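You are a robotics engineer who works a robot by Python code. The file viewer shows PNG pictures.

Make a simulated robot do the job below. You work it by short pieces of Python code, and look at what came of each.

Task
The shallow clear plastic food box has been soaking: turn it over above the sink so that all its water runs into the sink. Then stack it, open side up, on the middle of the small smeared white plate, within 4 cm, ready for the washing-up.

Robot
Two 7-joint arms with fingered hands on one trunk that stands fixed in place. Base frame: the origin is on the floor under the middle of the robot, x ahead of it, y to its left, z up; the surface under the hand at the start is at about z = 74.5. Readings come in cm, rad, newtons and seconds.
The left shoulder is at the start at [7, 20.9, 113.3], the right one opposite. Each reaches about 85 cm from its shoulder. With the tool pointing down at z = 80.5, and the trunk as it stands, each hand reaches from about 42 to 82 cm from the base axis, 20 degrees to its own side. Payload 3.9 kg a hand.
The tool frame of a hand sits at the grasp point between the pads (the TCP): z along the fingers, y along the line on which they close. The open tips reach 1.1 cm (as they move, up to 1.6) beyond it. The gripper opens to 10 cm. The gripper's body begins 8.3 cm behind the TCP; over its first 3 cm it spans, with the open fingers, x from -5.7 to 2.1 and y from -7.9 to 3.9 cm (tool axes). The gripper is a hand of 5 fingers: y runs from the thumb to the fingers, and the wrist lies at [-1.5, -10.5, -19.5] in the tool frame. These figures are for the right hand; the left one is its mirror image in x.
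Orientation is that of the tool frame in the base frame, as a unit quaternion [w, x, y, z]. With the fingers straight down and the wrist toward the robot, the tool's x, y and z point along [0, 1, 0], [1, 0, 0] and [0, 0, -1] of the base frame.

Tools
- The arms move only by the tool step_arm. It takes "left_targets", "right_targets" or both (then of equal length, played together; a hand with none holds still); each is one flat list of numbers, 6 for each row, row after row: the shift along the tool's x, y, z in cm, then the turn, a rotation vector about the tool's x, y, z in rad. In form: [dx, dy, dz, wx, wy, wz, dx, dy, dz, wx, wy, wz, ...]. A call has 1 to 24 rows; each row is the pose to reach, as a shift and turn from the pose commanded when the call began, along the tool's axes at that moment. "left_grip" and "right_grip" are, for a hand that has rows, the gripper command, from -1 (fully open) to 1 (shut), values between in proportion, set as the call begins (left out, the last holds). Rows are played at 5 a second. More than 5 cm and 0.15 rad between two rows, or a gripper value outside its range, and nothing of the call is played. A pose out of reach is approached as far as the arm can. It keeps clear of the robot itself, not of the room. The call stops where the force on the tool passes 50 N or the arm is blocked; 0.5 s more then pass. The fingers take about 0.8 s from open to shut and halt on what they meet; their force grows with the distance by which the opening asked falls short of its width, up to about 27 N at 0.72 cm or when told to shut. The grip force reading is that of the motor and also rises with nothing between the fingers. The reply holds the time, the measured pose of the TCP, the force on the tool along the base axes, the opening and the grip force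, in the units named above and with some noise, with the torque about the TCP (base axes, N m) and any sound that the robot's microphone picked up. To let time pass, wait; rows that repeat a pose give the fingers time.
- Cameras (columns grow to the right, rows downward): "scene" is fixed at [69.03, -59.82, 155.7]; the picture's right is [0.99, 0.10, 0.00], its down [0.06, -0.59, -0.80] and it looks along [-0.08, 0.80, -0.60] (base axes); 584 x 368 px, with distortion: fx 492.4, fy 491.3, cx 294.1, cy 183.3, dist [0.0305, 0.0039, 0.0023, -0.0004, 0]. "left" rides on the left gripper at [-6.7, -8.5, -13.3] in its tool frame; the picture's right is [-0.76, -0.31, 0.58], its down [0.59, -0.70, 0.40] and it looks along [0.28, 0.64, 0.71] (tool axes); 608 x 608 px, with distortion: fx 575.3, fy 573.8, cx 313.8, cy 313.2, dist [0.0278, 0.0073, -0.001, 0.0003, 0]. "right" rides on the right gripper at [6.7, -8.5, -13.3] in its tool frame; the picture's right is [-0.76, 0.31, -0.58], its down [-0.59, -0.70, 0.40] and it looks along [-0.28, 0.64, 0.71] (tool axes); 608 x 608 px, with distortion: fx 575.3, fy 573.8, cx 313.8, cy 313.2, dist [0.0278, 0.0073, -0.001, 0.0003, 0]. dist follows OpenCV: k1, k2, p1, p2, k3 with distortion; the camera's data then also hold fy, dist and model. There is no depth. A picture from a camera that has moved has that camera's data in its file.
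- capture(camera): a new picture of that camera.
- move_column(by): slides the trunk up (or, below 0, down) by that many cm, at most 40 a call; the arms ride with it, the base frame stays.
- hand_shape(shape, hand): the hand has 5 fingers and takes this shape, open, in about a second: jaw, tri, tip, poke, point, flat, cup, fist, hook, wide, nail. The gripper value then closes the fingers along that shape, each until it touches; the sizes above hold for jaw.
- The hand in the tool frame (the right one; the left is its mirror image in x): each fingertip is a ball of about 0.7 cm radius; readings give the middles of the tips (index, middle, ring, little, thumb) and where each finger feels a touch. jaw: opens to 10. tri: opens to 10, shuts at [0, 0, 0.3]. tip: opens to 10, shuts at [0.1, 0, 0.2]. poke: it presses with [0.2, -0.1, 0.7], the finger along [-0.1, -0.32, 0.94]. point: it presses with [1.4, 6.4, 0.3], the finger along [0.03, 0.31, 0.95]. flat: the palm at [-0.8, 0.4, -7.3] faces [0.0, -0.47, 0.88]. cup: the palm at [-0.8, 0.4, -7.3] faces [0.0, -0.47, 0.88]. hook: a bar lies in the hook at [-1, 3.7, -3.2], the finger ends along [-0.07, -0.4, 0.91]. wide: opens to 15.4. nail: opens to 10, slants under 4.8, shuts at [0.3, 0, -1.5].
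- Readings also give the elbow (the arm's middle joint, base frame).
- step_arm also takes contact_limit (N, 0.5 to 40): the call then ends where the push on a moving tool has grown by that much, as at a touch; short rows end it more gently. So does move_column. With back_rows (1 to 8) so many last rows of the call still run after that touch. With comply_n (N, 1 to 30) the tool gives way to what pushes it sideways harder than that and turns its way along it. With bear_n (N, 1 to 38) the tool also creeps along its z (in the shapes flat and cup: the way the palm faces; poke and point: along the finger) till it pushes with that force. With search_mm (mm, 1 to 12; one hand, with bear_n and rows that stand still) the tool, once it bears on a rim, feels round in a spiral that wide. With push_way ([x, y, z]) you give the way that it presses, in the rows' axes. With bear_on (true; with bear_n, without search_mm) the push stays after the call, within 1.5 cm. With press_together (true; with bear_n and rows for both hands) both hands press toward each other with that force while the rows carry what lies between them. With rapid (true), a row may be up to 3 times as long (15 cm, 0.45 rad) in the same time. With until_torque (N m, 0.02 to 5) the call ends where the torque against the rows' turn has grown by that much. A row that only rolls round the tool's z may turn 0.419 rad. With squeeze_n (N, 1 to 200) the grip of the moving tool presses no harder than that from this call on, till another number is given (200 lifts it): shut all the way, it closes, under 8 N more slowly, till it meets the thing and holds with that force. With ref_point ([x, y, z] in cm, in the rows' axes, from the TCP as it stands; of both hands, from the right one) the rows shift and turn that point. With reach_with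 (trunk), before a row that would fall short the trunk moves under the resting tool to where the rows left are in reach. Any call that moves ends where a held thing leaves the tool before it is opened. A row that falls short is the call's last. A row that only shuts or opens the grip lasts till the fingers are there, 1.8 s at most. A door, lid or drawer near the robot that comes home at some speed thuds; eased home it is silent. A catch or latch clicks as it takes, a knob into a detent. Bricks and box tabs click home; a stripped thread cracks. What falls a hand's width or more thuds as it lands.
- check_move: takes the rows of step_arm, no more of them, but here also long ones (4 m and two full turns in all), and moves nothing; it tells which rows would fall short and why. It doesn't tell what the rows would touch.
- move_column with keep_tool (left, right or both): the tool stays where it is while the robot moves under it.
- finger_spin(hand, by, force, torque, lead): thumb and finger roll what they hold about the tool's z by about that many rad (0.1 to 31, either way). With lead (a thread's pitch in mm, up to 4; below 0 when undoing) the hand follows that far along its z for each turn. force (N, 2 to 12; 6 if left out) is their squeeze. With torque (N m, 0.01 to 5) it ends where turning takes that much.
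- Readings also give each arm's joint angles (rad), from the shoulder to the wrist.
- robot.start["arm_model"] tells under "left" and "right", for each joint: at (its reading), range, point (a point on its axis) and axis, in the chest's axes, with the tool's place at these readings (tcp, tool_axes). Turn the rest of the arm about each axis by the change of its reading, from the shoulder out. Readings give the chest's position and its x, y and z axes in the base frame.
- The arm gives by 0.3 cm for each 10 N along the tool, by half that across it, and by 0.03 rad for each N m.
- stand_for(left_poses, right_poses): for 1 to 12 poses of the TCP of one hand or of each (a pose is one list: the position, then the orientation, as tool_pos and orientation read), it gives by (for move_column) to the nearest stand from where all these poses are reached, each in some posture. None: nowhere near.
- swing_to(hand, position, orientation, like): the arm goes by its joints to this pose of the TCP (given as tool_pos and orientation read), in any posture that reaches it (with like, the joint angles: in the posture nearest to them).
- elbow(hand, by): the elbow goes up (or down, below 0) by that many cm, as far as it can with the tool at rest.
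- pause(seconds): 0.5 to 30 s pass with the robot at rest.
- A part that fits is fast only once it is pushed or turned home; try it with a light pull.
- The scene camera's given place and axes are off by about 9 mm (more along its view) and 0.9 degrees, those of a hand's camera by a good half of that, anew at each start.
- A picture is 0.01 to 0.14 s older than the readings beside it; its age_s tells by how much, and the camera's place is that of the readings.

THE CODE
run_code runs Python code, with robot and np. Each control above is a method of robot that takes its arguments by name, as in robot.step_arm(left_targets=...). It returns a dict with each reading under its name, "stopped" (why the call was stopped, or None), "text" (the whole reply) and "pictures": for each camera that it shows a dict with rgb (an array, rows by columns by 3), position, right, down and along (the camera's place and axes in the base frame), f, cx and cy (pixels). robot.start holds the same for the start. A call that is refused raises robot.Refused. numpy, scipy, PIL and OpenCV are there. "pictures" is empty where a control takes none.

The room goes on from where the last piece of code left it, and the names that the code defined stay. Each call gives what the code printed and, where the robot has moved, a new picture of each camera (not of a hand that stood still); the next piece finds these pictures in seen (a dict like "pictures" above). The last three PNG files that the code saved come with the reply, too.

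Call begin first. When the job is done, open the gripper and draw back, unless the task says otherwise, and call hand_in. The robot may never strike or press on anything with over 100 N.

Request:
begin()

```text
The code runs in /workdir/runs/start0.
t: 0.0
left_tool_pos: [32.23, 17.35, 121.61]
left_orientation: [0.0, 0.675, 0.738, 0.0]
left_contact_force: [0.4, 0.4, 0.6]
left_torque: [0.02, 0.01, 0.0]
left_grip_width: 10.0
left_grip_force: 0.1
left_shape: jaw
left_fingertips: [[-0.6, 5.56, 0.04], [1.09, 5.68, 0.39], [2.79, 5.78, -0.04], [4.28, 5.28, -2.11], [0.04, -5.84, 0.35]]
left_joint angles: [2.66, 1.194, 1.569, 2.29, 1.114, 2.288, -2.77]
left_elbow: [13.3, 46.73, 125.38]
right_tool_pos: [50.62, -14.6, 122.96]
right_orientation: [0.0, 0.674, 0.739, 0.0]
right_contact_force: [1.0, -1.2, -0.2]
right_torque: [0.03, 0.04, 0.0]
right_grip_width: 9.97
right_grip_force: 0.1
right_shape: jaw
right_fingertips: [[0.64, 5.48, 0.05], [-1.05, 5.74, 0.42], [-2.82, 5.74, -0.07], [-4.33, 5.28, -2.12], [0.01, -5.8, 0.26]]
right_joint angles: [2.96, 0.653, 0.723, 1.765, -0.606, -1.354, 1.044]
right_elbow: [13.54, -36.84, 136.61]
trunk travel left (down, up): [-77.5, 6.5]
chest position: [0.06, 0.13, 113.37]
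chest axes: [[1.0, 0.0, 0.0], [0.0, 1.0, 0.0], [0.0, 0.0, 1.0]]
at 0 s; pictures: scene, right, left
```

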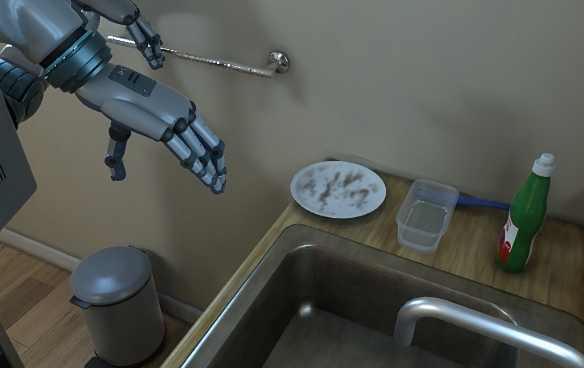

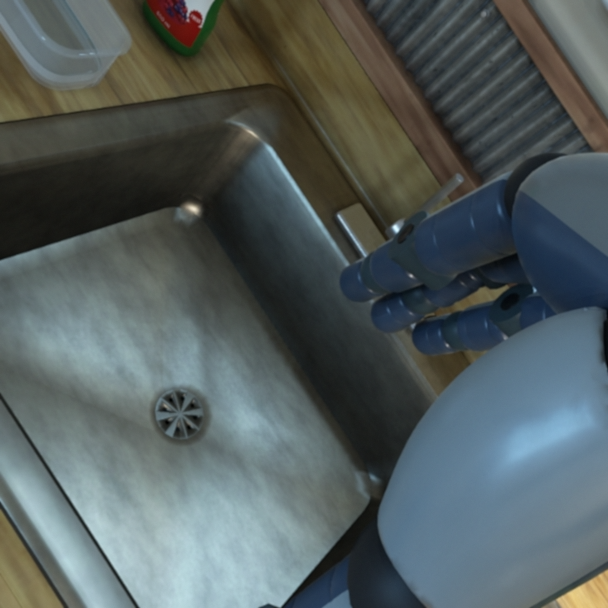

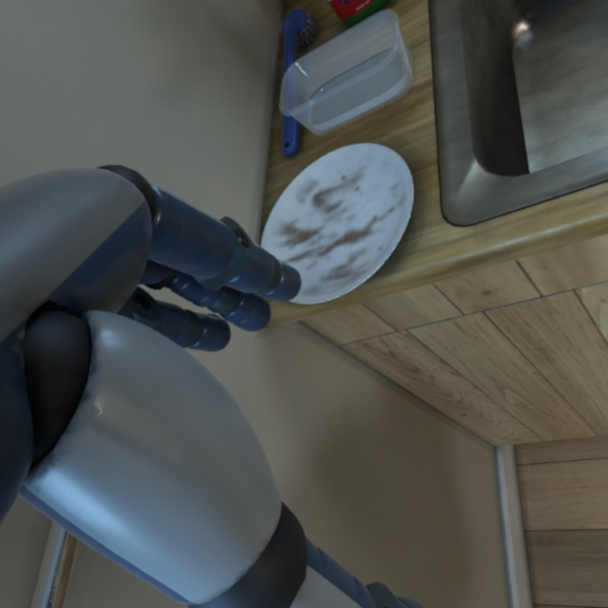

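```python
import numpy as np, cv2
from PIL import Image
s=robot.start
print(s.keys())
for k,p in s['pictures'].items():
    print(k,{a:b for a,b in p.items() if a!='rgb'})
print(s['arm_model'])
def crop(p,box,sc,name):
    im=Image.fromarray(p['rgb']).crop(box); im=im.resize((im.width*sc,im.height*sc),Image.BICUBIC); im.save(name)
P=s['pictures']
crop(P['scene'],(280,130,584,368),4,'a.png')
crop(P['left'],(230,0,480,320),4,'b.png')
crop(P['right'],(0,0,250,150),4,'c.png')
```

```text
dict_keys(['stopped', 'text', 't', 'left_tool_pos', 'left_orientation', 'left_contact_force', 'left_torque', 'left_grip_width', 'left_grip_force', 'left_shape', 'left_fingertips', 'left_joint angles', 'left_elbow', 'right_tool_pos', 'right_orientation', 'right_contact_force', 'right_torque', 'right_grip_width', 'right_grip_force', 'right_shape', 'right_fingertips', 'right_joint angles', 'right_elbow', 'trunk travel left (down, up)', 'chest position', 'chest axes', 'pictures', 'arm_model'])
scene {'position': array([ 69.03, -59.82, 155.7 ]), 'right': array([0.9945, 0.1046, 0.    ]), 'down': array([ 0.0626, -0.5947, -0.8015]), 'along': array([-0.0839,  0.7971, -0.5979]), 'f': 492.4, 'cx': 294.1, 'cy': 183.3, 'fy': 491.3, 'dist': array([ 0.0305,  0.0039,  0.0023, -0.0004,  0.    ]), 'model': 'radial', 'age_s': 0.049}
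right {'position': array([ 41.57,  -8.61, 136.4 ]), 'right': array([ 0.3754, -0.726 ,  0.5762]), 'down': array([-0.6471, -0.6503, -0.3979]), 'along': array([ 0.6636, -0.2235, -0.7139]), 'f': 575.3, 'cx': 313.8, 'cy': 313.2, 'fy': 573.8, 'dist': array([ 0.0278,  0.0073, -0.001 ,  0.0003,  0.    ]), 'model': 'radial', 'age_s': 0.029}
left {'position': array([ 24.31,  10.06, 134.91]), 'right': array([-0.2372, -0.7815, -0.5771]), 'down': array([-0.7536,  0.5229, -0.3983]), 'along': array([ 0.613 ,  0.3404, -0.713 ]), 'f': 575.3, 'cx': 313.8, 'cy': 313.2, 'fy': 573.8, 'dist': array([ 0.0278,  0.0073, -0.001 ,  0.0003,  0.    ]), 'model': 'radial', 'age_s': 0.021}
{'left': {'at': [2.65953, 1.19363, 1.5687, 2.29057, 1.11439, 2.28813, -2.77036], 'range': [[-1.15192, 2.96706], [-0.40143, 2.56563], [-2.56563, 2.56563], [0.03491, 2.51327], [-2.86234, 2.86234], [-2.86234, 2.86234], [-3.00197, 3.00197]], 'point': [[7.0, 13.95, 0.0], [7.0, 20.87, 0.0], [8.47, 28.91, 2.82], [13.2, 46.57, 11.85], [16.72, 38.33, 18.54], [21.6, 17.95, 27.78], [24.9, 18.24, 23.39]], 'axis': [[0.0, -1.0, 0.0], [-0.8861, 0.0, 0.4635], [-0.1707, -0.9297, -0.3264], [0.8852, 0.0008, -0.4652], [-0.2129, 0.8898, -0.4036], [-0.1228, 0.7994, 0.5881], [-0.5994, -0.0539, 0.7987]], 'slides': [False, False, False, False, False, False, False], 'tcp': [32.21, 17.39, 8.29], 'tool_axes': [[-0.0903, 0.9959, -0.0005], [0.9959, 0.0903, 0.0], [0.0, -0.0005, -1.0]]}, 'right': {'at': [2.96008, 0.6524, 0.72169, 1.76383, -0.60563, -1.35385, 1.04336], 'range': [[-1.15192, 2.96706], [-0.40143, 2.56563], [-2.56563, 2.56563], [0.03491, 2.51327], [-2.86234, 2.86234], [-2.86234, 2.86234], [-3.00197, 3.00197]], 'point': [[7.0, -13.95, 0.0], [7.0, -20.87, 0.0], [8.24, -26.12, 6.76], [13.54, -36.81, 23.29], [22.7, -31.47, 26.84], [40.29, -17.0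, 29.22], [43.59, -16.7, 24.83]], 'axis': [[0.0, -1.0, 0.0], [0.9836, 0.0, -0.1806], [0.1435, -0.6071, 0.7816], [-0.5676, 0.5965, 0.5675], [0.7681, 0.6317, 0.1042], [0.9343, -0.3527, 0.0508], [0.5993, 0.0546, -0.7986]], 'slides': [False, False, False, False, False, False, False], 'tcp': [50.63, -14.55, 9.73], 'tool_axes': [[-0.0905, 0.9959, 0.0002], [0.9959, 0.0905, 0.0], [0.0, 0.0002, -1.0]]}}
at 0 s; pictures: a.png, b.png, c.png
```

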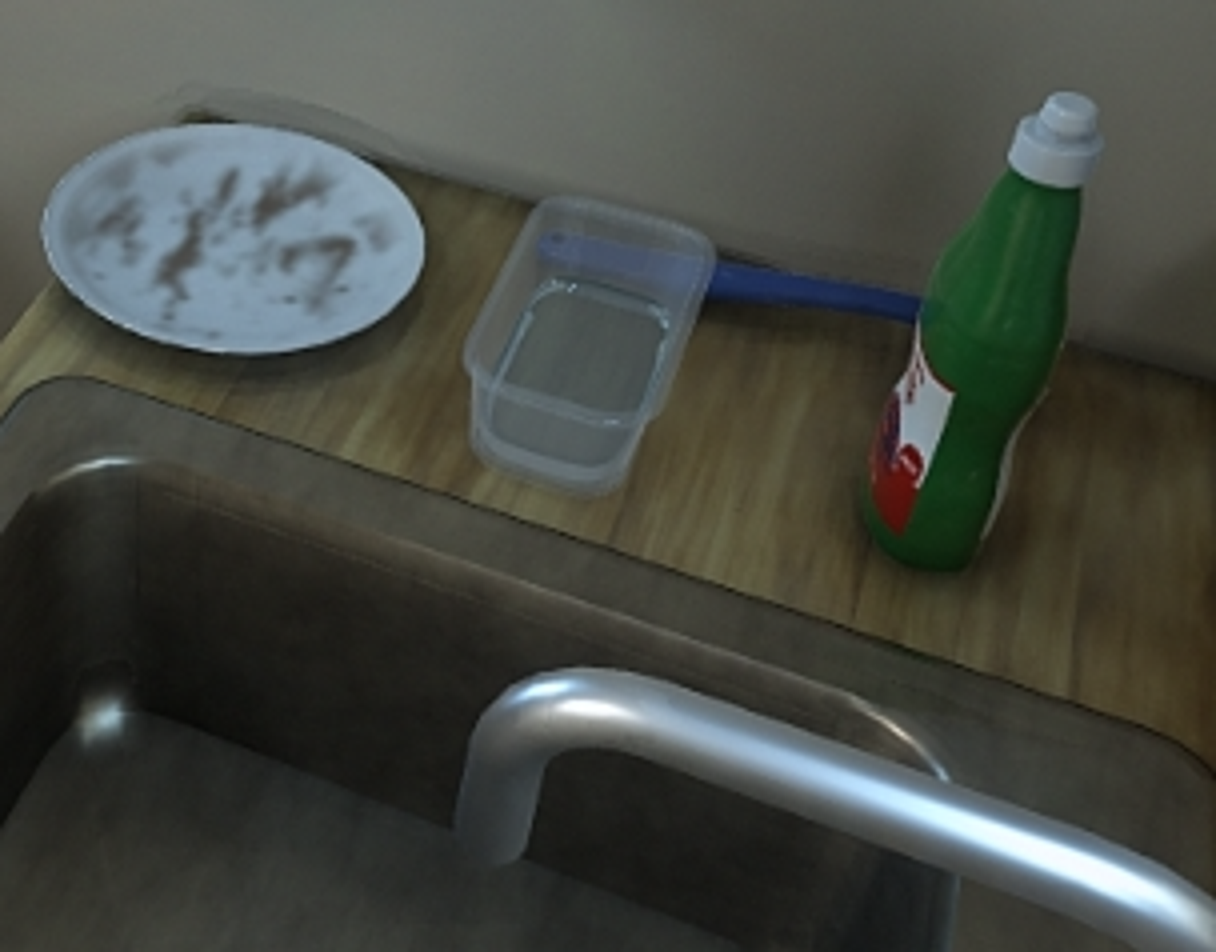

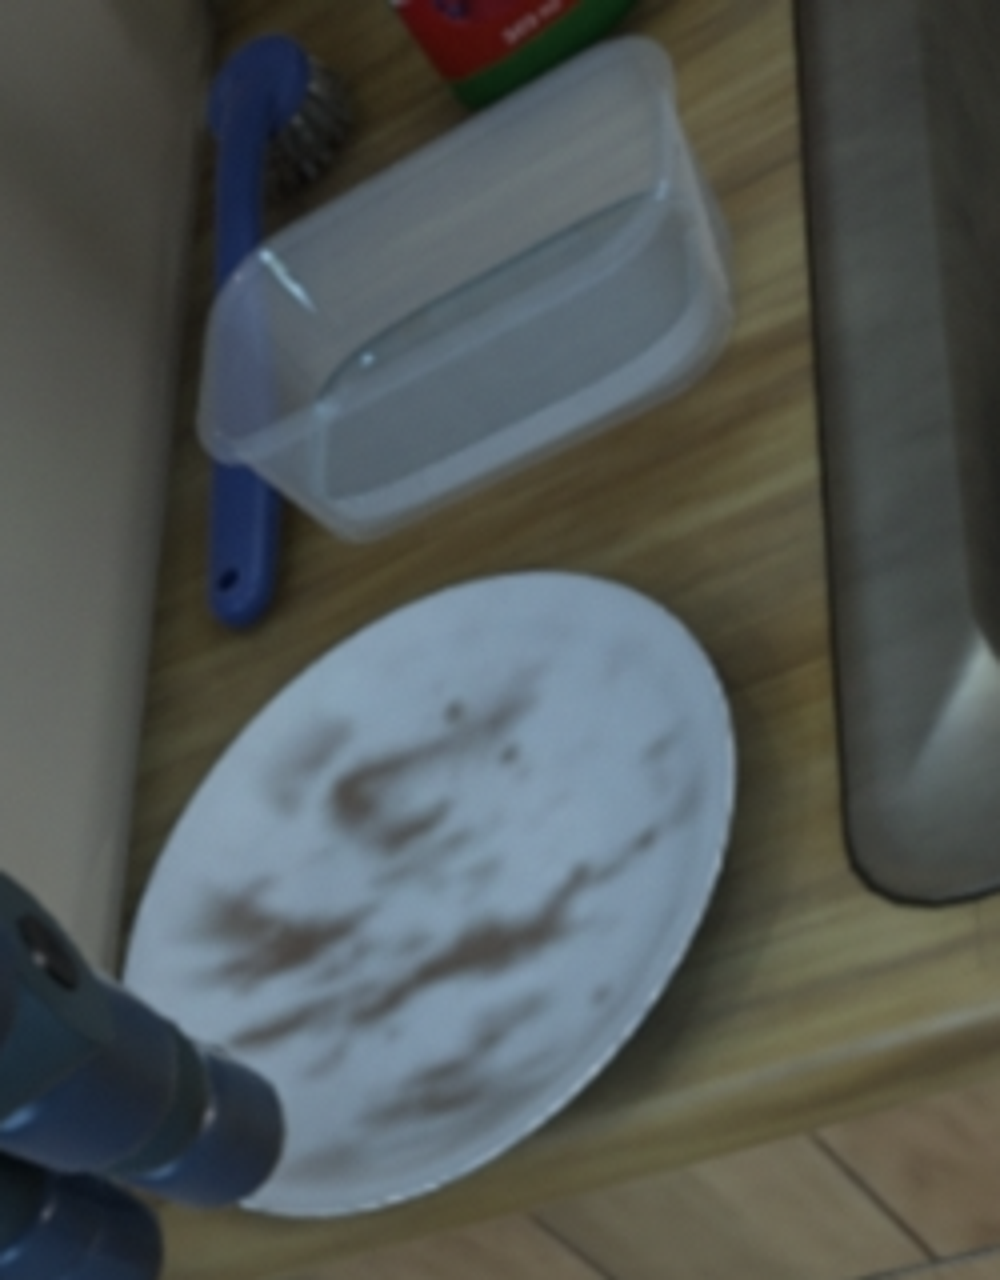

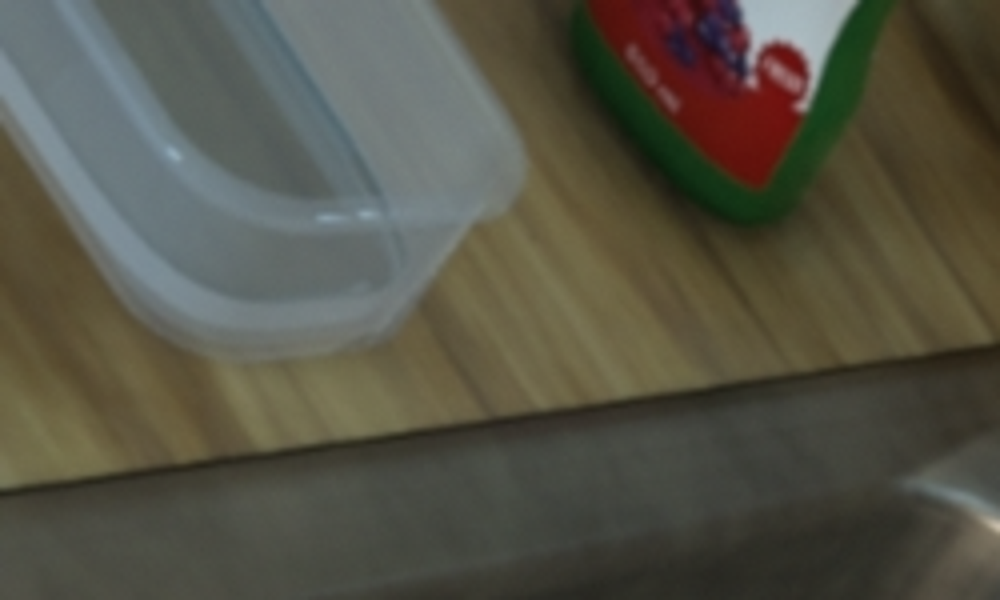

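```python
from scipy.spatial.transform import Rotation as Rot
def Kof(p): return np.array([[p['f'],0,p['cx']],[0,p.get('fy',p['f']),p['cy']],[0,0,1.]])
def ray(p,u,v):
    x,y=cv2.undistortPoints(np.array([[[u,v]]],float),Kof(p),np.array(p['dist'],float))[0,0]
    d=x*np.array(p['right'])+y*np.array(p['down'])+np.array(p['along']); return np.array(p['position'],float),d/np.linalg.norm(d)
def onz(p,u,v,z):
    o,d=ray(p,u,v); return o+d*(z-o[2])/d[2]
def tri(*obs):
    A=np.zeros((3,3));b=np.zeros(3);rs=[]
    for p,u,v in obs:
        o,d=ray(p,u,v);M=np.eye(3)-np.outer(d,d);A+=M;b+=M@o;rs.append((o,M))
    x=np.linalg.solve(A,b); return x.round(2),[round(float(np.linalg.norm(M@(x-o))),2) for o,M in rs]
def proj(p,X):
    X=np.atleast_2d(np.array(X,float))-np.array(p['position']);R=np.array([p['right'],p['down'],p['along']])
    return cv2.projectPoints(X@R.T,np.zeros(3),np.zeros(3),Kof(p),np.array(p['dist'],float))[0][:,0]
S,L,R_=P['scene'],P['left'],P['right']
sa=lambda x,y:(S,280+x/4-.4,130+y/4-.4)
lb=lambda x,y:(L,230+x/4-.4,y/4-.4)
rc=lambda x,y:(R_,x/4-.4,y/4-.4)
print('brush hole',tri(sa(553,240),lb(228,580)))
print('plate dot',tri(sa(303,298),lb(508,752)))
print('plate dot2',tri(sa(345,290),lb(453,712)))
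print('sink corner',tri(sa(50,380),lb(880,890)))
print('box rim corner right-near',tri(sa(650,420),lb(650,40),rc(520,190)))
print('bottle base',tri(sa(945,570),rc(760,222)))
for z in (74.5,90):
  print(z)
  for n,o in dict(plate=sa(235,237),sinkc=sa(50,380),sinkc2=sa(1170,740),boxb=sa(590,490),wall1=sa(500,190),wall2=sa(1200,380),lw1=lb(135,800),lw2=lb(200,100),edge1=lb(500,1150),edge2=lb(1000,1000),drain=(R_,180,413)).items(): print(n,onz(*o,z).round(1))
```

```text
brush hole (array([86.8 , 26.39, 92.17]), [0.63, 0.63])
plate dot (array([73.54, 20.81, 91.19]), [0.35, 0.35])
plate dot2 (array([75.78, 21.59, 91.49]), [0.52, 0.52])
sink corner (array([61.36, 13.73, 90.95]), [0.72, 0.72])
box rim corner right-near (array([88.45,  7.77, 96.39]), [0.56, 0.33, 0.66])
bottle base (array([102.66,   6.71,  89.55]), [0.57, 0.57])
74.5
plate [69.9 47.2 74.5]
sinkc [58.9 31.3 74.5]
sinkc2 [117.9  10.4  74.5]
boxb [91.1 25.1 74.5]
wall1 [88.1 54.6 74.5]
wall2 [129.2  39.   74.5]
lw1 [105.3  41.7  74.5]
lw2 [150.4  25.9  74.5]
edge1 [76.1 31.5 74.5]
edge2 [69.8 14.3 74.5]
drain [ 72.9 -19.9  74.5]
90
plate [69.7 26.8 90. ]
sinkc [60.9 13.9 90. ]
sinkc2 [108.6  -3.   90. ]
boxb [86.9  8.9 90. ]
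wall1 [84.5 32.8 90. ]
wall2 [117.7  20.1  90. ]
lw1 [84.5 33.6 90. ]
lw2 [118.   21.8  90. ]
edge1 [62.8 26.  90. ]
edge2 [58.1 13.2 90. ]
drain [ 65.1 -17.1  90. ]
at 0 s; pictures: none, as the robot has not moved
```

```python
# wall, rail, tap
for n,o in dict(tapbase=(R_,360,228),c1=(R_,280,88),inner1=(R_,245,125),inner2=(R_,430,400),front=(R_,0,440),front2=(R_,100,600)).items(): print(n,onz(*o,90).round(1))
for n,o in dict(f1=(R_,190,210),f2=(R_,372,490),f3=(R_,0,260),dr=(R_,180,413),f4=(S,305,310),f5=(L,522,30)).items(): print(n,onz(*o,74.5).round(1))
nw=np.array([np.sin(np.radians(20.5)),np.cos(np.radians(20.5)),0]); dw=nw@np.array([84.5,33.2,0]); print(dw)
def onwall(p,u,v,off=0):
    o,d=ray(p,u,v); return o+d*(dw-off-nw@o)/(nw@d)
print('rail mount',onwall(S,279,62), 'rail',onwall(S,270,73,6),onwall(S,110,39,6))
for z in (100,105,110,115,120): print('spout',z,onz(S,403,343,z).round(1),onz(S,430,305,z).round(1),onz(S,583,360,z).round(1))
# box rim points
for z in (96.4,):
  for o in [sa(555,197),sa(715,245),sa(650,420),sa(465,365),lb(650,40),lb(650,220),lb(215,450),lb(220,290)]: print(onz(*o,z).round(1))
print('plate')
for o in [sa(43,235),sa(425,245),sa(230,124),sa(240,353),lb(540,572),lb(737,770),lb(330,1215),lb(125,980)]: print(onz(*o,92).round(1))
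print('bottle top ray', [onz(*sa(1070,105),z).round(1) for z in (108,110,112,114)])
```

```text
tapbase [101.8 -22.7  90. ]
c1 [111.6  -2.9  90. ]
inner1 [100.6  -3.3  90. ]
inner2 [ 86.8 -41.6  90. ]
front [54.9 -7.5 90. ]
front2 [ 50.  -20.1  90. ]
f1 [98.  -4.7 74.5]
f2 [ 81.5 -48.1  74.5]
f3 [74.1  5.7 74.5]
dr [ 72.9 -19.9  74.5]
f4 [64.4  5.5 74.5]
f5 [98.9 -6.1 74.5]
60.6900403994718
rail mount [ 54.65498995  44.35859202 111.39531338] rail [ 53.47514246  38.39406273 111.34407225] [ 11.35795199  54.141035   111.26363342]
spout 100 [ 79.1 -19.  100. ] [ 83.4 -12.2 100. ] [101.5 -18.9 100. ]
spout 105 [ 78.2 -22.6 105. ] [ 82.1 -16.5 105. ] [ 98.5 -22.5 105. ]
spout 110 [ 77.3 -26.3 110. ] [ 80.8 -20.8 110. ] [ 95.6 -26.2 110. ]
spout 115 [ 76.4 -30.  115. ] [ 79.5 -25.  115. ] [ 92.7 -29.9 115. ]
spout 120 [ 75.5 -33.6 120. ] [ 78.2 -29.3 120. ] [ 89.8 -33.6 120. ]
[85.7 23.4 96.4]
[93.1 20.2 96.4]
[88.2  6.9 96.4]
[80.4  9.8 96.4]
[88.9  7.5 96.4]
[82.  10.1 96.4]
[87.2 24.2 96.4]
[94.2 22.1 96.4]
plate
[59.5 23.2 92. ]
[79.7 24.5 92. ]
[69.  34.9 92. ]
[70.2 14.7 92. ]
[78.5 17.8 92. ]
[67.3 15.6 92. ]
[62.5 30.4 92. ]
[75.1 34.6 92. ]
bottle top ray [array([105.2,  16.4, 108. ]), array([103.7,  13.2, 110. ]), array([102.2,  10. , 112. ]), array([100.7,   6.8, 114. ])]
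at 0 s; pictures: none, as the robot has not moved
```

```python
last=robot.start
def Rq(q): return Rot.from_quat([q[1],q[2],q[3],q[0]]).as_matrix()
def qR(R):
    q=Rot.from_matrix(R).as_quat(); return [float(q[3]),float(q[0]),float(q[1]),float(q[2])]
def pose(h): return np.array(last[h+'_tool_pos'],float),Rq(last[h+'_orientation'])
D0=np.array([[0,1,0],[1,0,0],[0,0,-1.]]).T
def Rz(a): return Rot.from_euler('z',a,degrees=True).as_matrix()
def Ry(a): return Rot.from_euler('y',a,degrees=True).as_matrix()
def Rx(a): return Rot.from_euler('x',a,degrees=True).as_matrix()
def ori(yaw,tilt,roll=0): return Rz(yaw)@Rx(roll)@Ry(-tilt)@D0
def rows_for(h,poses,p0=None,R0=None):
    if p0 is None: p0,R0=pose(h)
    out=[]
    for p,R in poses: out+=list(R0.T@(np.array(p)-p0))+list(Rot.from_matrix(R0.T@R).as_rotvec())
    return [float(x) for x in out]
def interp(p0,R0,p,R,ds=2.5,da=0.1,ease=False,n=None):
    p=np.array(p,float);w=Rot.from_matrix(R0.T@R).as_rotvec()
    if n is None: n=int(max(1,np.ceil(max(np.linalg.norm(p-p0)/ds,np.linalg.norm(w)/da)*(1.57 if ease else 1))))
    ts=np.arange(1,n+1)/n
    if ease: ts=(1-np.cos(np.pi*ts))/2
    return [(p0+(p-p0)*t,R0@Rot.from_rotvec(w*t).as_matrix()) for t in ts]
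def show(h):
    p,R=pose(h); e=np.array(last[h+'_elbow'])
    print(h,'t',last['t'],'p',p,'z',R[:,2].round(2),'y',R[:,1].round(2),'F',last[h+'_contact_force'],'T',last[h+'_torque'],'w',last[h+'_grip_width'],last[h+'_grip_force'],'q',last[h+'_joint angles'],'elbow',e,'wall',round(dw-nw@e,1),'stop',last['stopped'])
def play(h,poses,**kw):
    global last
    for i in range(0,len(poses),24):
        last=robot.step_arm(**{h+'_targets':rows_for(h,poses[i:i+24])},**kw)
        if last['stopped']: print(last['text']);break
    show(h)
def go(h,p,R=None,ds=2.5,da=0.1,ease=False,**kw):
    p0,R0=pose(h)
    play(h,interp(p0,R0,p,R0 if R is None else R,ds,da,ease),**kw)
AM=robot.start['arm_model']
def fk(h,q,chest=None):
    m=AM[h]; chest=np.array(last['chest position'] if chest is None else chest)
    R=np.eye(3);t=np.zeros(3);pts=[];ax=[]
    for i in range(7):
        a=np.array(m['axis'][i]);c=np.array(m['point'][i])
        pts.append(R@c+t+chest);ax.append(R@a)
        Ri=Rot.from_rotvec(a/np.linalg.norm(a)*(q[i]-m['at'][i])).as_matrix()
        t=t+R@(c-Ri@c);R=R@Ri
    return R@np.array(m['tcp'])+t+chest,R@np.array(m['tool_axes']).T,np.array(pts),np.array(ax)
from scipy.optimize import least_squares
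def ik(h,p,R,q0,wq=0.3,elb=None):
    lo,hi=np.array(AM[h]['range']).T;q0=np.array(q0)
    def f(q):
        a,b,pts,_=fk(h,q); r=[a-p,30*Rot.from_matrix(b.T@R).as_rotvec(),wq*(q-q0)]
        if elb is not None: r.append(0.03*(pts[3]-elb))
        return np.concatenate(r)
    r=least_squares(f,np.clip(q0,lo+.03,hi-.03),bounds=(lo+.02,hi-.02))
    return r.x,np.linalg.norm(r.fun[:6])
q=np.array(last['left_joint angles'])
p0,R0=pose('left')
for p,R in interp(p0,R0,[70,14,112],ori(-5,5),n=8):
    q,e=ik('left',p,R,q,0.1); pts=fk('left',q)[2]; print(q.round(2),round(e,2),pts[3].round(1),round(dw-nw@pts[3],1))
print(robot.check_move(left_targets=rows_for('left',interp(p0,R0,[70,14,112],ori(-5,5),n=12)))['text'])
for t in (5,10,15,20,25):
    print(t,robot.stand_for(left_poses=[[83,16.8,94.5]+qR(ori(-20,t))]))
```

```text
[ 2.55  1.16  1.53  2.24  1.08  2.14 -2.73] 0.0 [ 15.1  46.2 125.2] 12.1
[ 2.46  1.11  1.5   2.17  1.04  2.01 -2.71] 0.0 [ 17.   45.5 125.2] 12.1
[ 2.36  1.05  1.47  2.08  1.01  1.89 -2.7 ] 0.0 [ 19.1  44.6 125.2] 12.3
[ 2.28  0.99  1.45  1.96  0.99  1.77 -2.71] 0.0 [ 21.3  43.4 125.1] 12.6
[ 2.2   0.91  1.44  1.83  0.98  1.66 -2.73] 0.0 [ 23.5  41.9 124.8] 13.2
[ 2.12  0.82  1.44  1.67  0.99  1.56 -2.76] 0.0 [ 25.9  40.1 124.4] 14.1
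[ 2.04  0.72  1.45  1.49  1.01  1.47 -2.82] 0.0 [ 28.3  37.8 123.7] 15.4
[ 1.97  0.6   1.46  1.27  1.04  1.38 -2.9 ] 0.0 [ 30.6  34.9 122.8] 17.3
every row is in reach
left fingertips at the last pose, as now bent (base frame): [[75.4, 13.0, 112.5], [75.8, 14.7, 112.1], [76.0, 16.4, 112.5], [75.4, 17.9, 114.6], [64.3, 14.6, 111.2]]
5 {'stopped': None, 'text': 'by: None', 'by': None, 'pictures': {}}
10 {'stopped': None, 'text': 'by: None', 'by': None, 'pictures': {}}
15 {'stopped': None, 'text': 'by: None', 'by': None, 'pictures': {}}
20 {'stopped': None, 'text': 'by: None', 'by': None, 'pictures': {}}
25 {'stopped': None, 'text': 'by: None', 'by': None, 'pictures': {}}
at 0 s; pictures: scene
```

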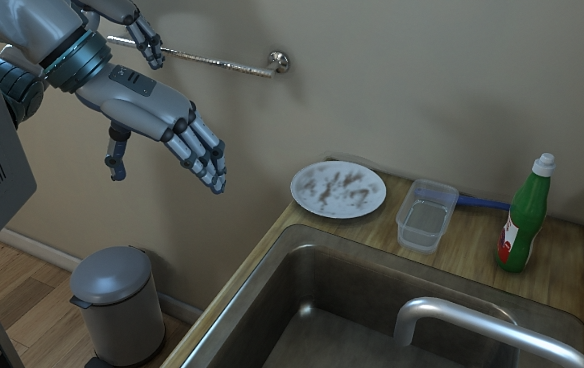

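```python
for t in (10,15,20,25,30,40,50,60):
    R=ori(-20,t); p=np.array([83,16.8,94.5]); w=p+R@np.array([1.5,-10.5,-19.5])
    qq,e=ik('left',p,R,q,0.02)
    print(t,w.round(1),round(np.linalg.norm(w-[7.06,21,113.37]),1),qq.round(2),round(e,2),robot.stand_for(left_poses=[list(p)+qR(R)])['text'])
    print('   ',robot.check_move(left_targets=rows_for('left',[([70,14,112],ori(-5,5)),(p+[0,0,8],R),(p,R)]))['text'])
```

```text
10 [ 70.6  22.9 111.9] 63.6 [ 1.75  0.42  1.05  0.89  1.57  0.54 -2.98] 4.75 by: None
    left hand would fall short: row 2, 3 (row 2: joint 7 at its end (1 is at the shoulder); short by 10.6 cm and 0.175 rad; no clear posture reaches the last pose from here; it does with the tool turned by [0.209, -0.471, 0.07] rad about the base axes; with reach_with the robot looks for a place from which the rows are in reach)
left fingertips at the last pose, as now bent (base frame): [[87.9, 14.5, 95.5], [88.7, 16.0, 95.1], [89.3, 17.6, 95.5], [89.0, 19.3, 97.5], [77.7, 18.8, 93.2]]
15 [ 69.2  23.4 110.6] 62.3 [ 1.73  0.44  1.08  0.9   1.57  0.46 -2.98] 3.57 by: None
    left hand would fall short: row 2, 3 (row 2: joint 7 at its end (1 is at the shoulder); short by 9.1 cm and 0.175 rad; another posture of the arm reaches the last pose; with reach_with the robot looks for a place from which the rows are in reach)
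left fingertips at the last pose, as now bent (base frame): [[87.8, 14.5, 95.9], [88.6, 16.0, 95.6], [89.2, 17.6, 96.0], [88.8, 19.4, 97.9], [77.8, 18.8, 92.7]]
20 [ 68.   23.9 109.2] 61.1 [ 1.7   0.47  1.12  0.91  1.57  0.37 -2.98] 2.5 by: None
    left hand would fall short: row 2, 3 (row 2: joint 7 at its end (1 is at the shoulder); short by 7.1 cm and 0.157 rad; another posture of the arm reaches the last pose; with reach_with the robot looks for a place from which the rows are in reach)
left fingertips at the last pose, as now bent (base frame): [[87.6, 14.6, 96.4], [88.5, 16.1, 96.1], [89.1, 17.7, 96.5], [88.5, 19.5, 98.3], [78.0, 18.7, 92.2]]
25 [ 66.8  24.3 107.7] 60.1 [ 1.66  0.5   1.16  0.92  1.57  0.28 -2.98] 1.55 by: None
    left hand would fall short: row 2, 3 (row 2: joint 7 at its end (1 is at the shoulder); short by 4.7 cm and 0.122 rad; another posture of the arm reaches the last pose; with reach_with the robot looks for a place from which the rows are in reach)
left fingertips at the last pose, as now bent (base frame): [[87.5, 14.6, 96.8], [88.4, 16.1, 96.6], [88.9, 17.7, 97.0], [88.1, 19.6, 98.7], [78.2, 18.6, 91.8]]
30 [ 65.8  24.7 106.1] 59.3 [ 1.62  0.52  1.21  0.92  1.57  0.17 -2.98] 0.75 by: 0.0
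    left hand would fall short: row 2, 3 (row 2: joint 7 at its end (1 is at the shoulder); short by 2.3 cm and 0.07 rad; another posture of the arm reaches the last pose; with reach_with the robot looks for a place from which the rows are in reach)
left fingertips at the last pose, as now bent (base frame): [[87.3, 14.7, 97.3], [88.2, 16.2, 97.0], [88.7, 17.8, 97.4], [87.8, 19.7, 99.0], [78.4, 18.5, 91.4]]
40 [ 64.2  25.2 102.7] 58.3 [ 1.36  0.59  1.62  0.96  1.15  0.09 -2.86] 0.0 by: -10.0
    every row is in reach
left fingertips at the last pose, as now bent (base frame): [[86.7, 14.9, 98.0], [87.7, 16.4, 97.9], [88.1, 18.0, 98.2], [87.0, 20.0, 99.5], [79.0, 18.3, 90.6]]
50 [63.1 25.6 99. ] 58.1 [ 1.12  0.57  1.97  0.97  1.04 -0.05 -2.98] 0.0 by: -10.0
    every row is in reach
left fingertips at the last pose, as now bent (base frame): [[86.1, 15.1, 98.7], [87.1, 16.6, 98.6], [87.4, 18.3, 99.0], [86.1, 20.3, 99.9], [79.7, 18.1, 89.9]]
60 [62.7 25.8 95.2] 58.8 [ 1.09  0.55  1.93  0.91  1.19 -0.35 -2.97] 0.0 by: -20.0
    every row is in reach
left fingertips at the last pose, as now bent (base frame): [[85.4, 15.4, 99.3], [86.4, 16.8, 99.2], [86.7, 18.5, 99.5], [85.2, 20.7, 100.1], [80.5, 17.8, 89.3]]
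at 0 s; pictures: scene
```

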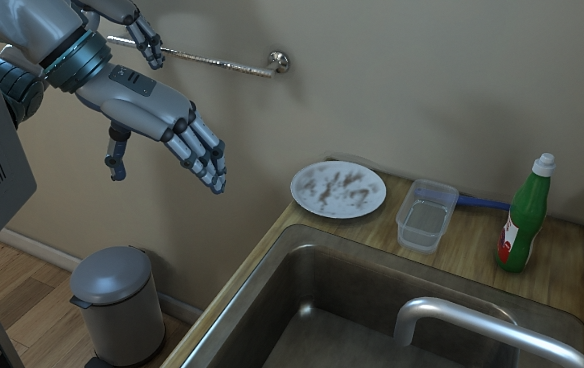

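```python
go('left',[68,14,113],ori(-5,3),ds=3)
V=[robot.capture(camera='left')['pictures']['left']]
print(V[0].keys())
```

```text
left t 3.2 p [ 68.    13.98 112.94] z [ 0.05 -0.   -1.  ] y [ 1.   -0.08  0.05] F [0.5, 0.9, -0.2] T [0.02, -0.02, -0.03] w 10.0 0.0 q [2.009, 0.623, 1.445, 1.312, 1.059, 1.445, -2.911] elbow [ 29.97  35.45 123.95] wall 17.0 stop None
dict_keys(['position', 'right', 'down', 'along', 'f', 'cx', 'cy', 'fy', 'dist', 'model', 'age_s', 'rgb'])
at 3 s; pictures: scene, left
```

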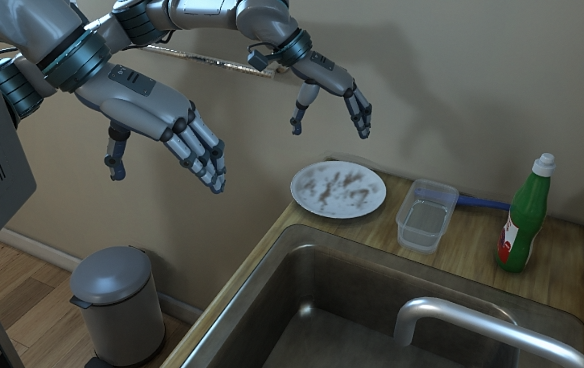

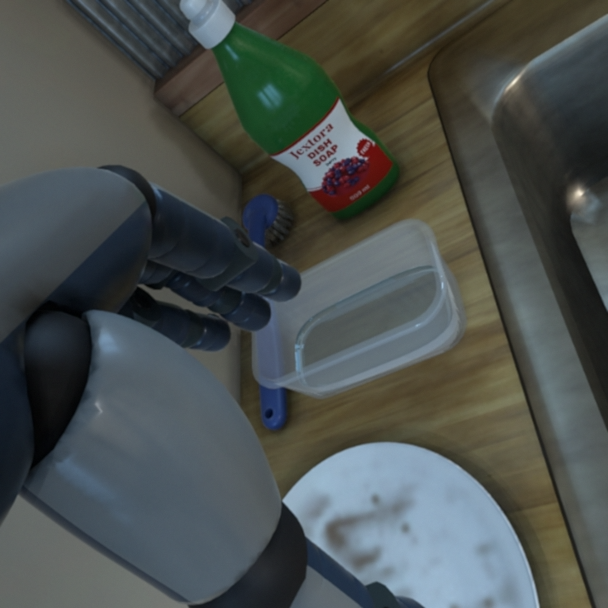

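```python
go('left',[72,21,110],ori(0,8),ds=3)
V.append(robot.capture(camera='left')['pictures']['left'])
go('left',[75,19,106],ori(3,22),ds=3)
V.append(robot.capture(camera='left')['pictures']['left'])
for i,v in enumerate(V): 
    print(proj(v,[87.3,15.3,94]))
    c=proj(v,[87.3,15.3,94])[0].astype(int); 
    crop(v,(c[0]-160,c[1]-140,c[0]+160,c[1]+140),3,f'v{i}.png'); print(c-[160,140])
```

```text
left t 4.4 p [ 71.86  21.   110.14] z [ 0.14 -0.01 -0.99] y [ 0.99 -0.01  0.14] F [-0.1, -0.2, 0.6] T [0.0, 0.02, -0.01] w 10.0 0.1 q [1.936, 0.723, 1.431, 1.279, 1.021, 1.271, -2.869] elbow [ 29.42  37.81 121.43] wall 15.0 stop None
left t 5.5 p [ 75.07  19.1  105.83] z [ 0.37  0.02 -0.93] y [0.93 0.05 0.37] F [0.3, -0.2, -1.1] T [0.03, 0.0, -0.02] w 10.0 0.0 q [1.815, 0.737, 1.407, 1.415, 0.654, 1.047, -2.414] elbow [ 29.76  38.04 118.81] wall 14.6 stop None
[[364.09027831 315.1438463 ]]
[204 175]
[[483.61120432 281.69109034]]
[323 141]
[[505.51413661 354.15525818]]
[345 214]
at 5 s; pictures: scene, left, v0.png, v1.png, v2.png
```

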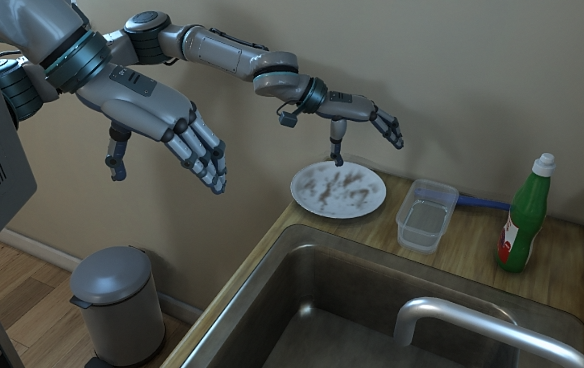

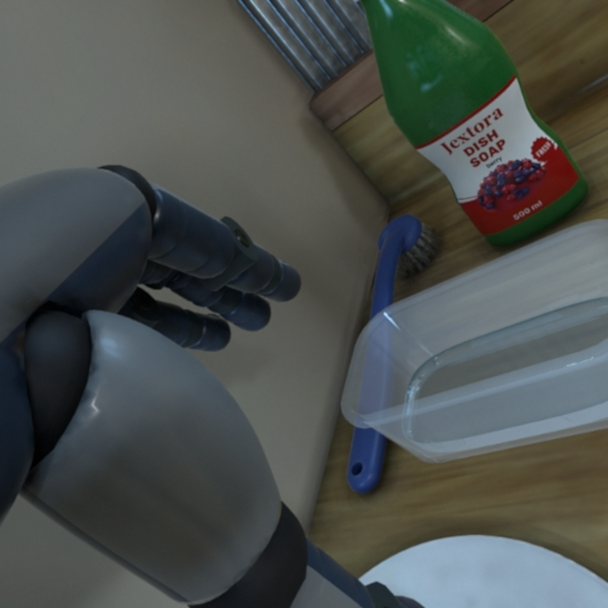

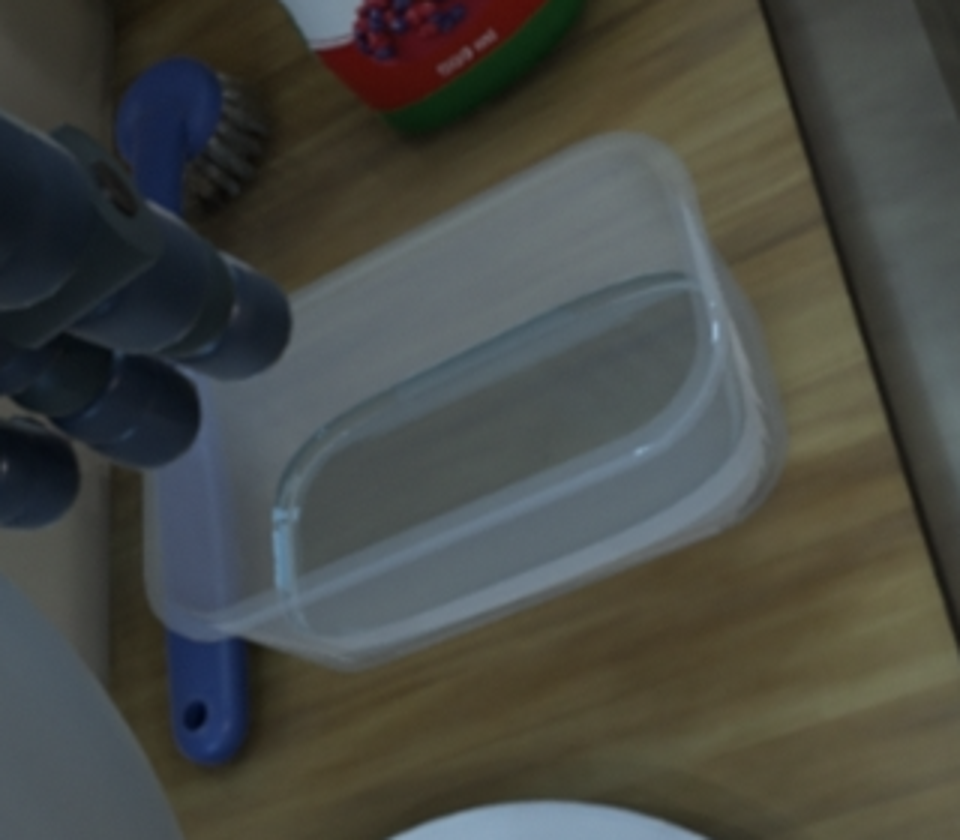

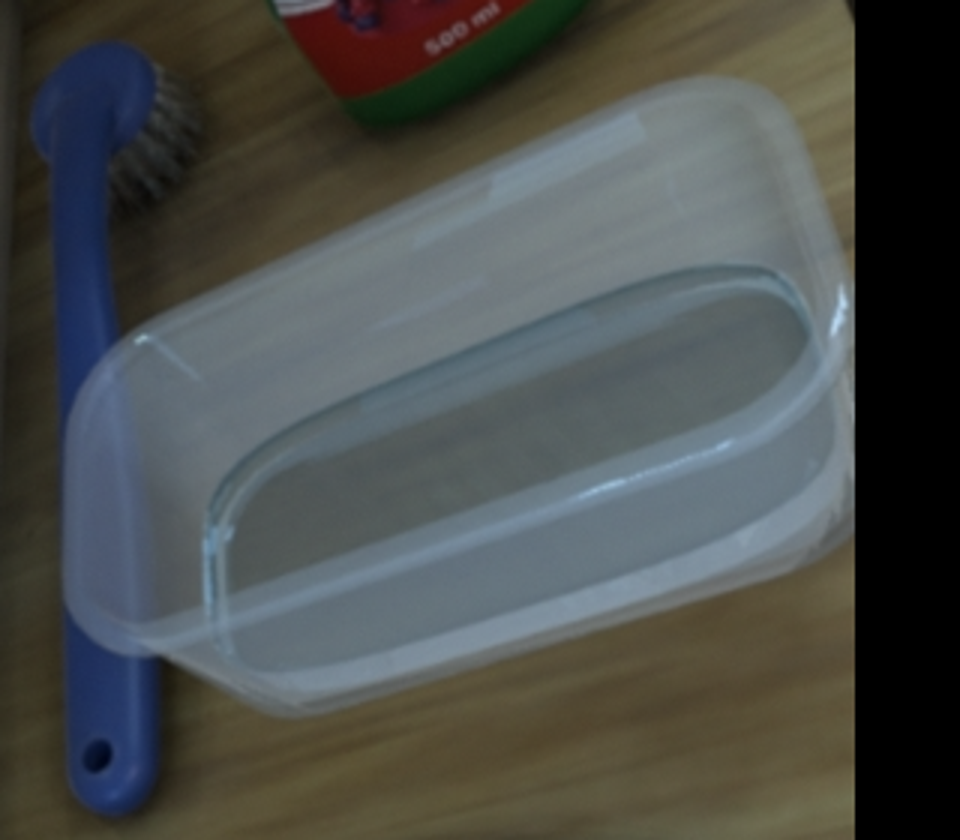

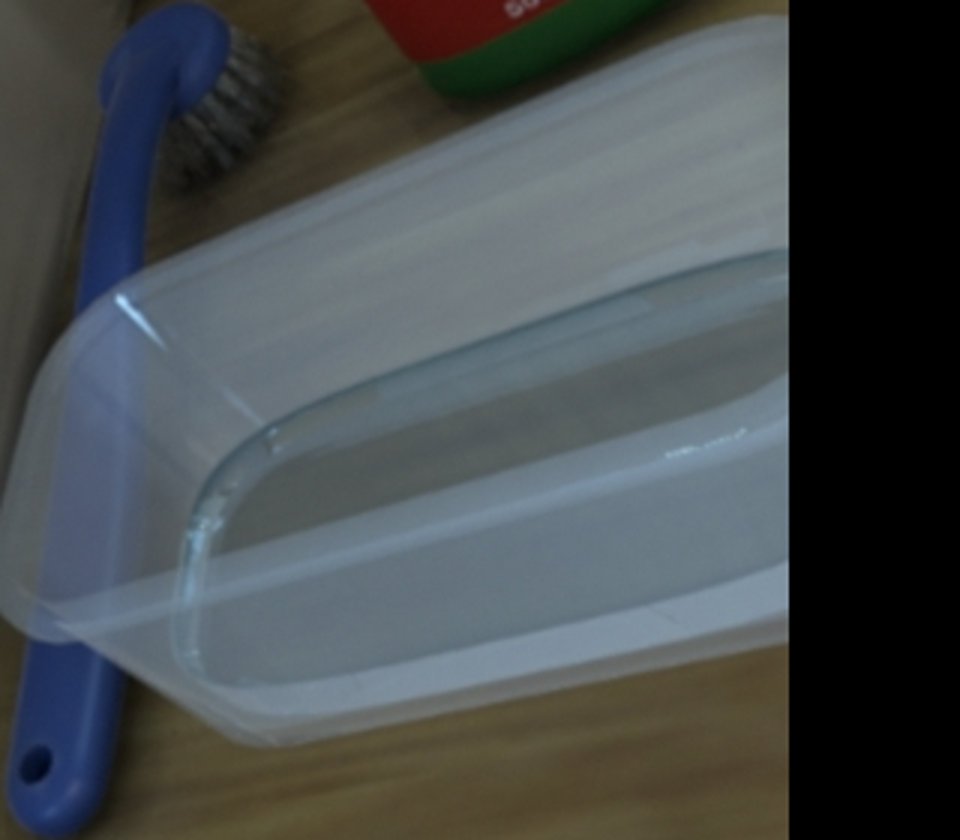

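```python
offs=[(204,175),(323,141),(345,214)]
vv=lambda i,x,y:(V[i],offs[i][0]+x/3-.33,offs[i][1]+y/3-.33)
print('hole',tri(vv(0,195,715),vv(1,97,755),vv(2,36,764),lb(228,580)), tri(vv(0,195,715),vv(1,97,755),vv(2,36,764)))
rim=[vv(0,*a) for a in [(310,285),(450,210),(600,135),(650,137),(690,180),(144,500),(147,590),(190,638)]]+\
 [vv(1,*a) for a in [(150,323),(300,252),(500,160),(690,77),(760,85),(803,140),(840,240),(90,370),(64,450),(65,580),(100,640),(135,654)]]+\
 [vv(2,*a) for a in [(130,275),(300,200),(500,112),(740,18),(50,350),(15,450),(20,630)]]+\
 [lb(*a) for a in [(262,245),(450,130),(620,38),(665,55),(205,340),(197,420),(215,455)]]
rimS=[sa(*a) for a in [(560,197),(640,208),(705,232),(716,260),(685,340),(660,408),(500,280),(465,355),(535,212)]]
rimR=[rc(*a) for a in [(440,10),(515,130),(526,175),(505,212)]]
bot=[vv(0,*a) for a in [(350,671),(450,643),(600,588),(730,530)]]+[vv(1,*a) for a in [(290,716),(450,677),(650,620),(790,573)]]+[vv(2,*a) for a in [(270,746),(450,712),(700,660)]]+[lb(*a) for a in [(360,541),(500,480),(680,395)]]
botS=[sa(*a) for a in [(480,455),(530,482),(590,494)]]
botR=[rc(*a) for a in [(60,215),(130,315),(230,358),(350,350)]]
def sdf(X,c,a,hl,hw,r):
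    u=np.array([np.cos(a),np.sin(a)]);v=np.array([-u[1],u[0]]);d=X[:2]-c
    q=np.abs([d@u,d@v])-np.array([hw-r,hl-r]); return np.linalg.norm(np.maximum(q,0))+min(q.max(),0)-r
def res(x):
    c=x[:2];a=x[2]
    r=[sdf(onz(*o,x[3]),c,a,*x[4:7]) for o in rim]+[.4*sdf(onz(*o,x[3]),c,a,*x[4:7]) for o in rimS+rimR]
    r+=[sdf(onz(*o,x[7]),c,a,*x[8:11]) for o in bot]+[.4*sdf(onz(*o,x[7]),c,a,*x[8:11]) for o in botS+botR]
    r+=[(x[7]-90.3)*.5,(x[10]-1.8)*.3]
    return r
f=least_squares(res,[87.3,15.3,-.35,96.4,7.8,4.5,2,90.2,6.5,3.5,1.5]); print(f.x.round(2),np.degrees(f.x[2]),np.abs(f.fun).max()); print(np.round(f.fun,2))
B=f.x
def rr(c,a,z,hl,hw,r):
    u=np.array([np.cos(a),np.sin(a)]);v=np.array([-u[1],u[0]]);o=[]
    for k,(sx,sy) in enumerate([(1,1),(-1,1),(-1,-1),(1,-1)]):
        for t in np.linspace(0,np.pi/2,8)+k*np.pi/2:
            o.append([*(c+u*(sx*(hw-r)+r*np.cos(t))+v*(sy*(hl-r)+r*np.sin(t))),z])
    return np.array(o)
def over(p,curves,name,sc=2,box=None):
    im=cv2.resize(p['rgb'],None,fx=sc,fy=sc,interpolation=cv2.INTER_CUBIC)
    for c in curves: cv2.polylines(im,[((proj(p,c)+.5)*sc).astype(np.int32)],True,(255,255,0),1)
    im=Image.fromarray(im)
    if box: im=im.crop([b*sc for b in box])
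    im.save(name)
cv=[rr(B[:2],B[2],B[3],*B[4:7]),rr(B[:2],B[2],B[7],*B[8:11])]
over(V[0],cv,'a.png',3,(204,175,524,455));over(V[1],cv,'b.png',3,(300,140,608,420));over(S,cv,'c.png',6,(370,160,490,270))
```

```text
hole (array([87.46, 26.84, 92.33]), [0.03, 0.13, 0.13, 0.04]) (array([87.84, 27.07, 91.92]), [0.04, 0.1, 0.13])
[87.07 15.87 -0.36 97.04  8.08  4.52  2.48 90.99  7.58  3.34  2.65] -20.371084231193276 0.5677964283167752
[-0.03  0.03  0.   -0.06  0.03  0.03 -0.03  0.01 -0.17 -0.14 -0.16 -0.09
 -0.1  -0.03  0.01  0.09  0.18  0.06  0.04  0.21  0.11  0.12  0.13  0.05
 -0.02 -0.07 -0.11  0.05  0.22  0.08 -0.    0.06  0.04 -0.05 -0.39 -0.57
 -0.35 -0.   -0.02  0.31 -0.08  0.34 -0.08  0.02 -0.03 -0.16 -0.21  0.08
  0.12  0.2   0.    0.12  0.12  0.19  0.08 -0.13 -0.12 -0.12 -0.18 -0.24
 -0.16  0.34  0.32  0.32  0.1   0.07 -0.41 -0.47  0.34  0.26]
at 5 s; pictures: a.png, b.png, c.png
```

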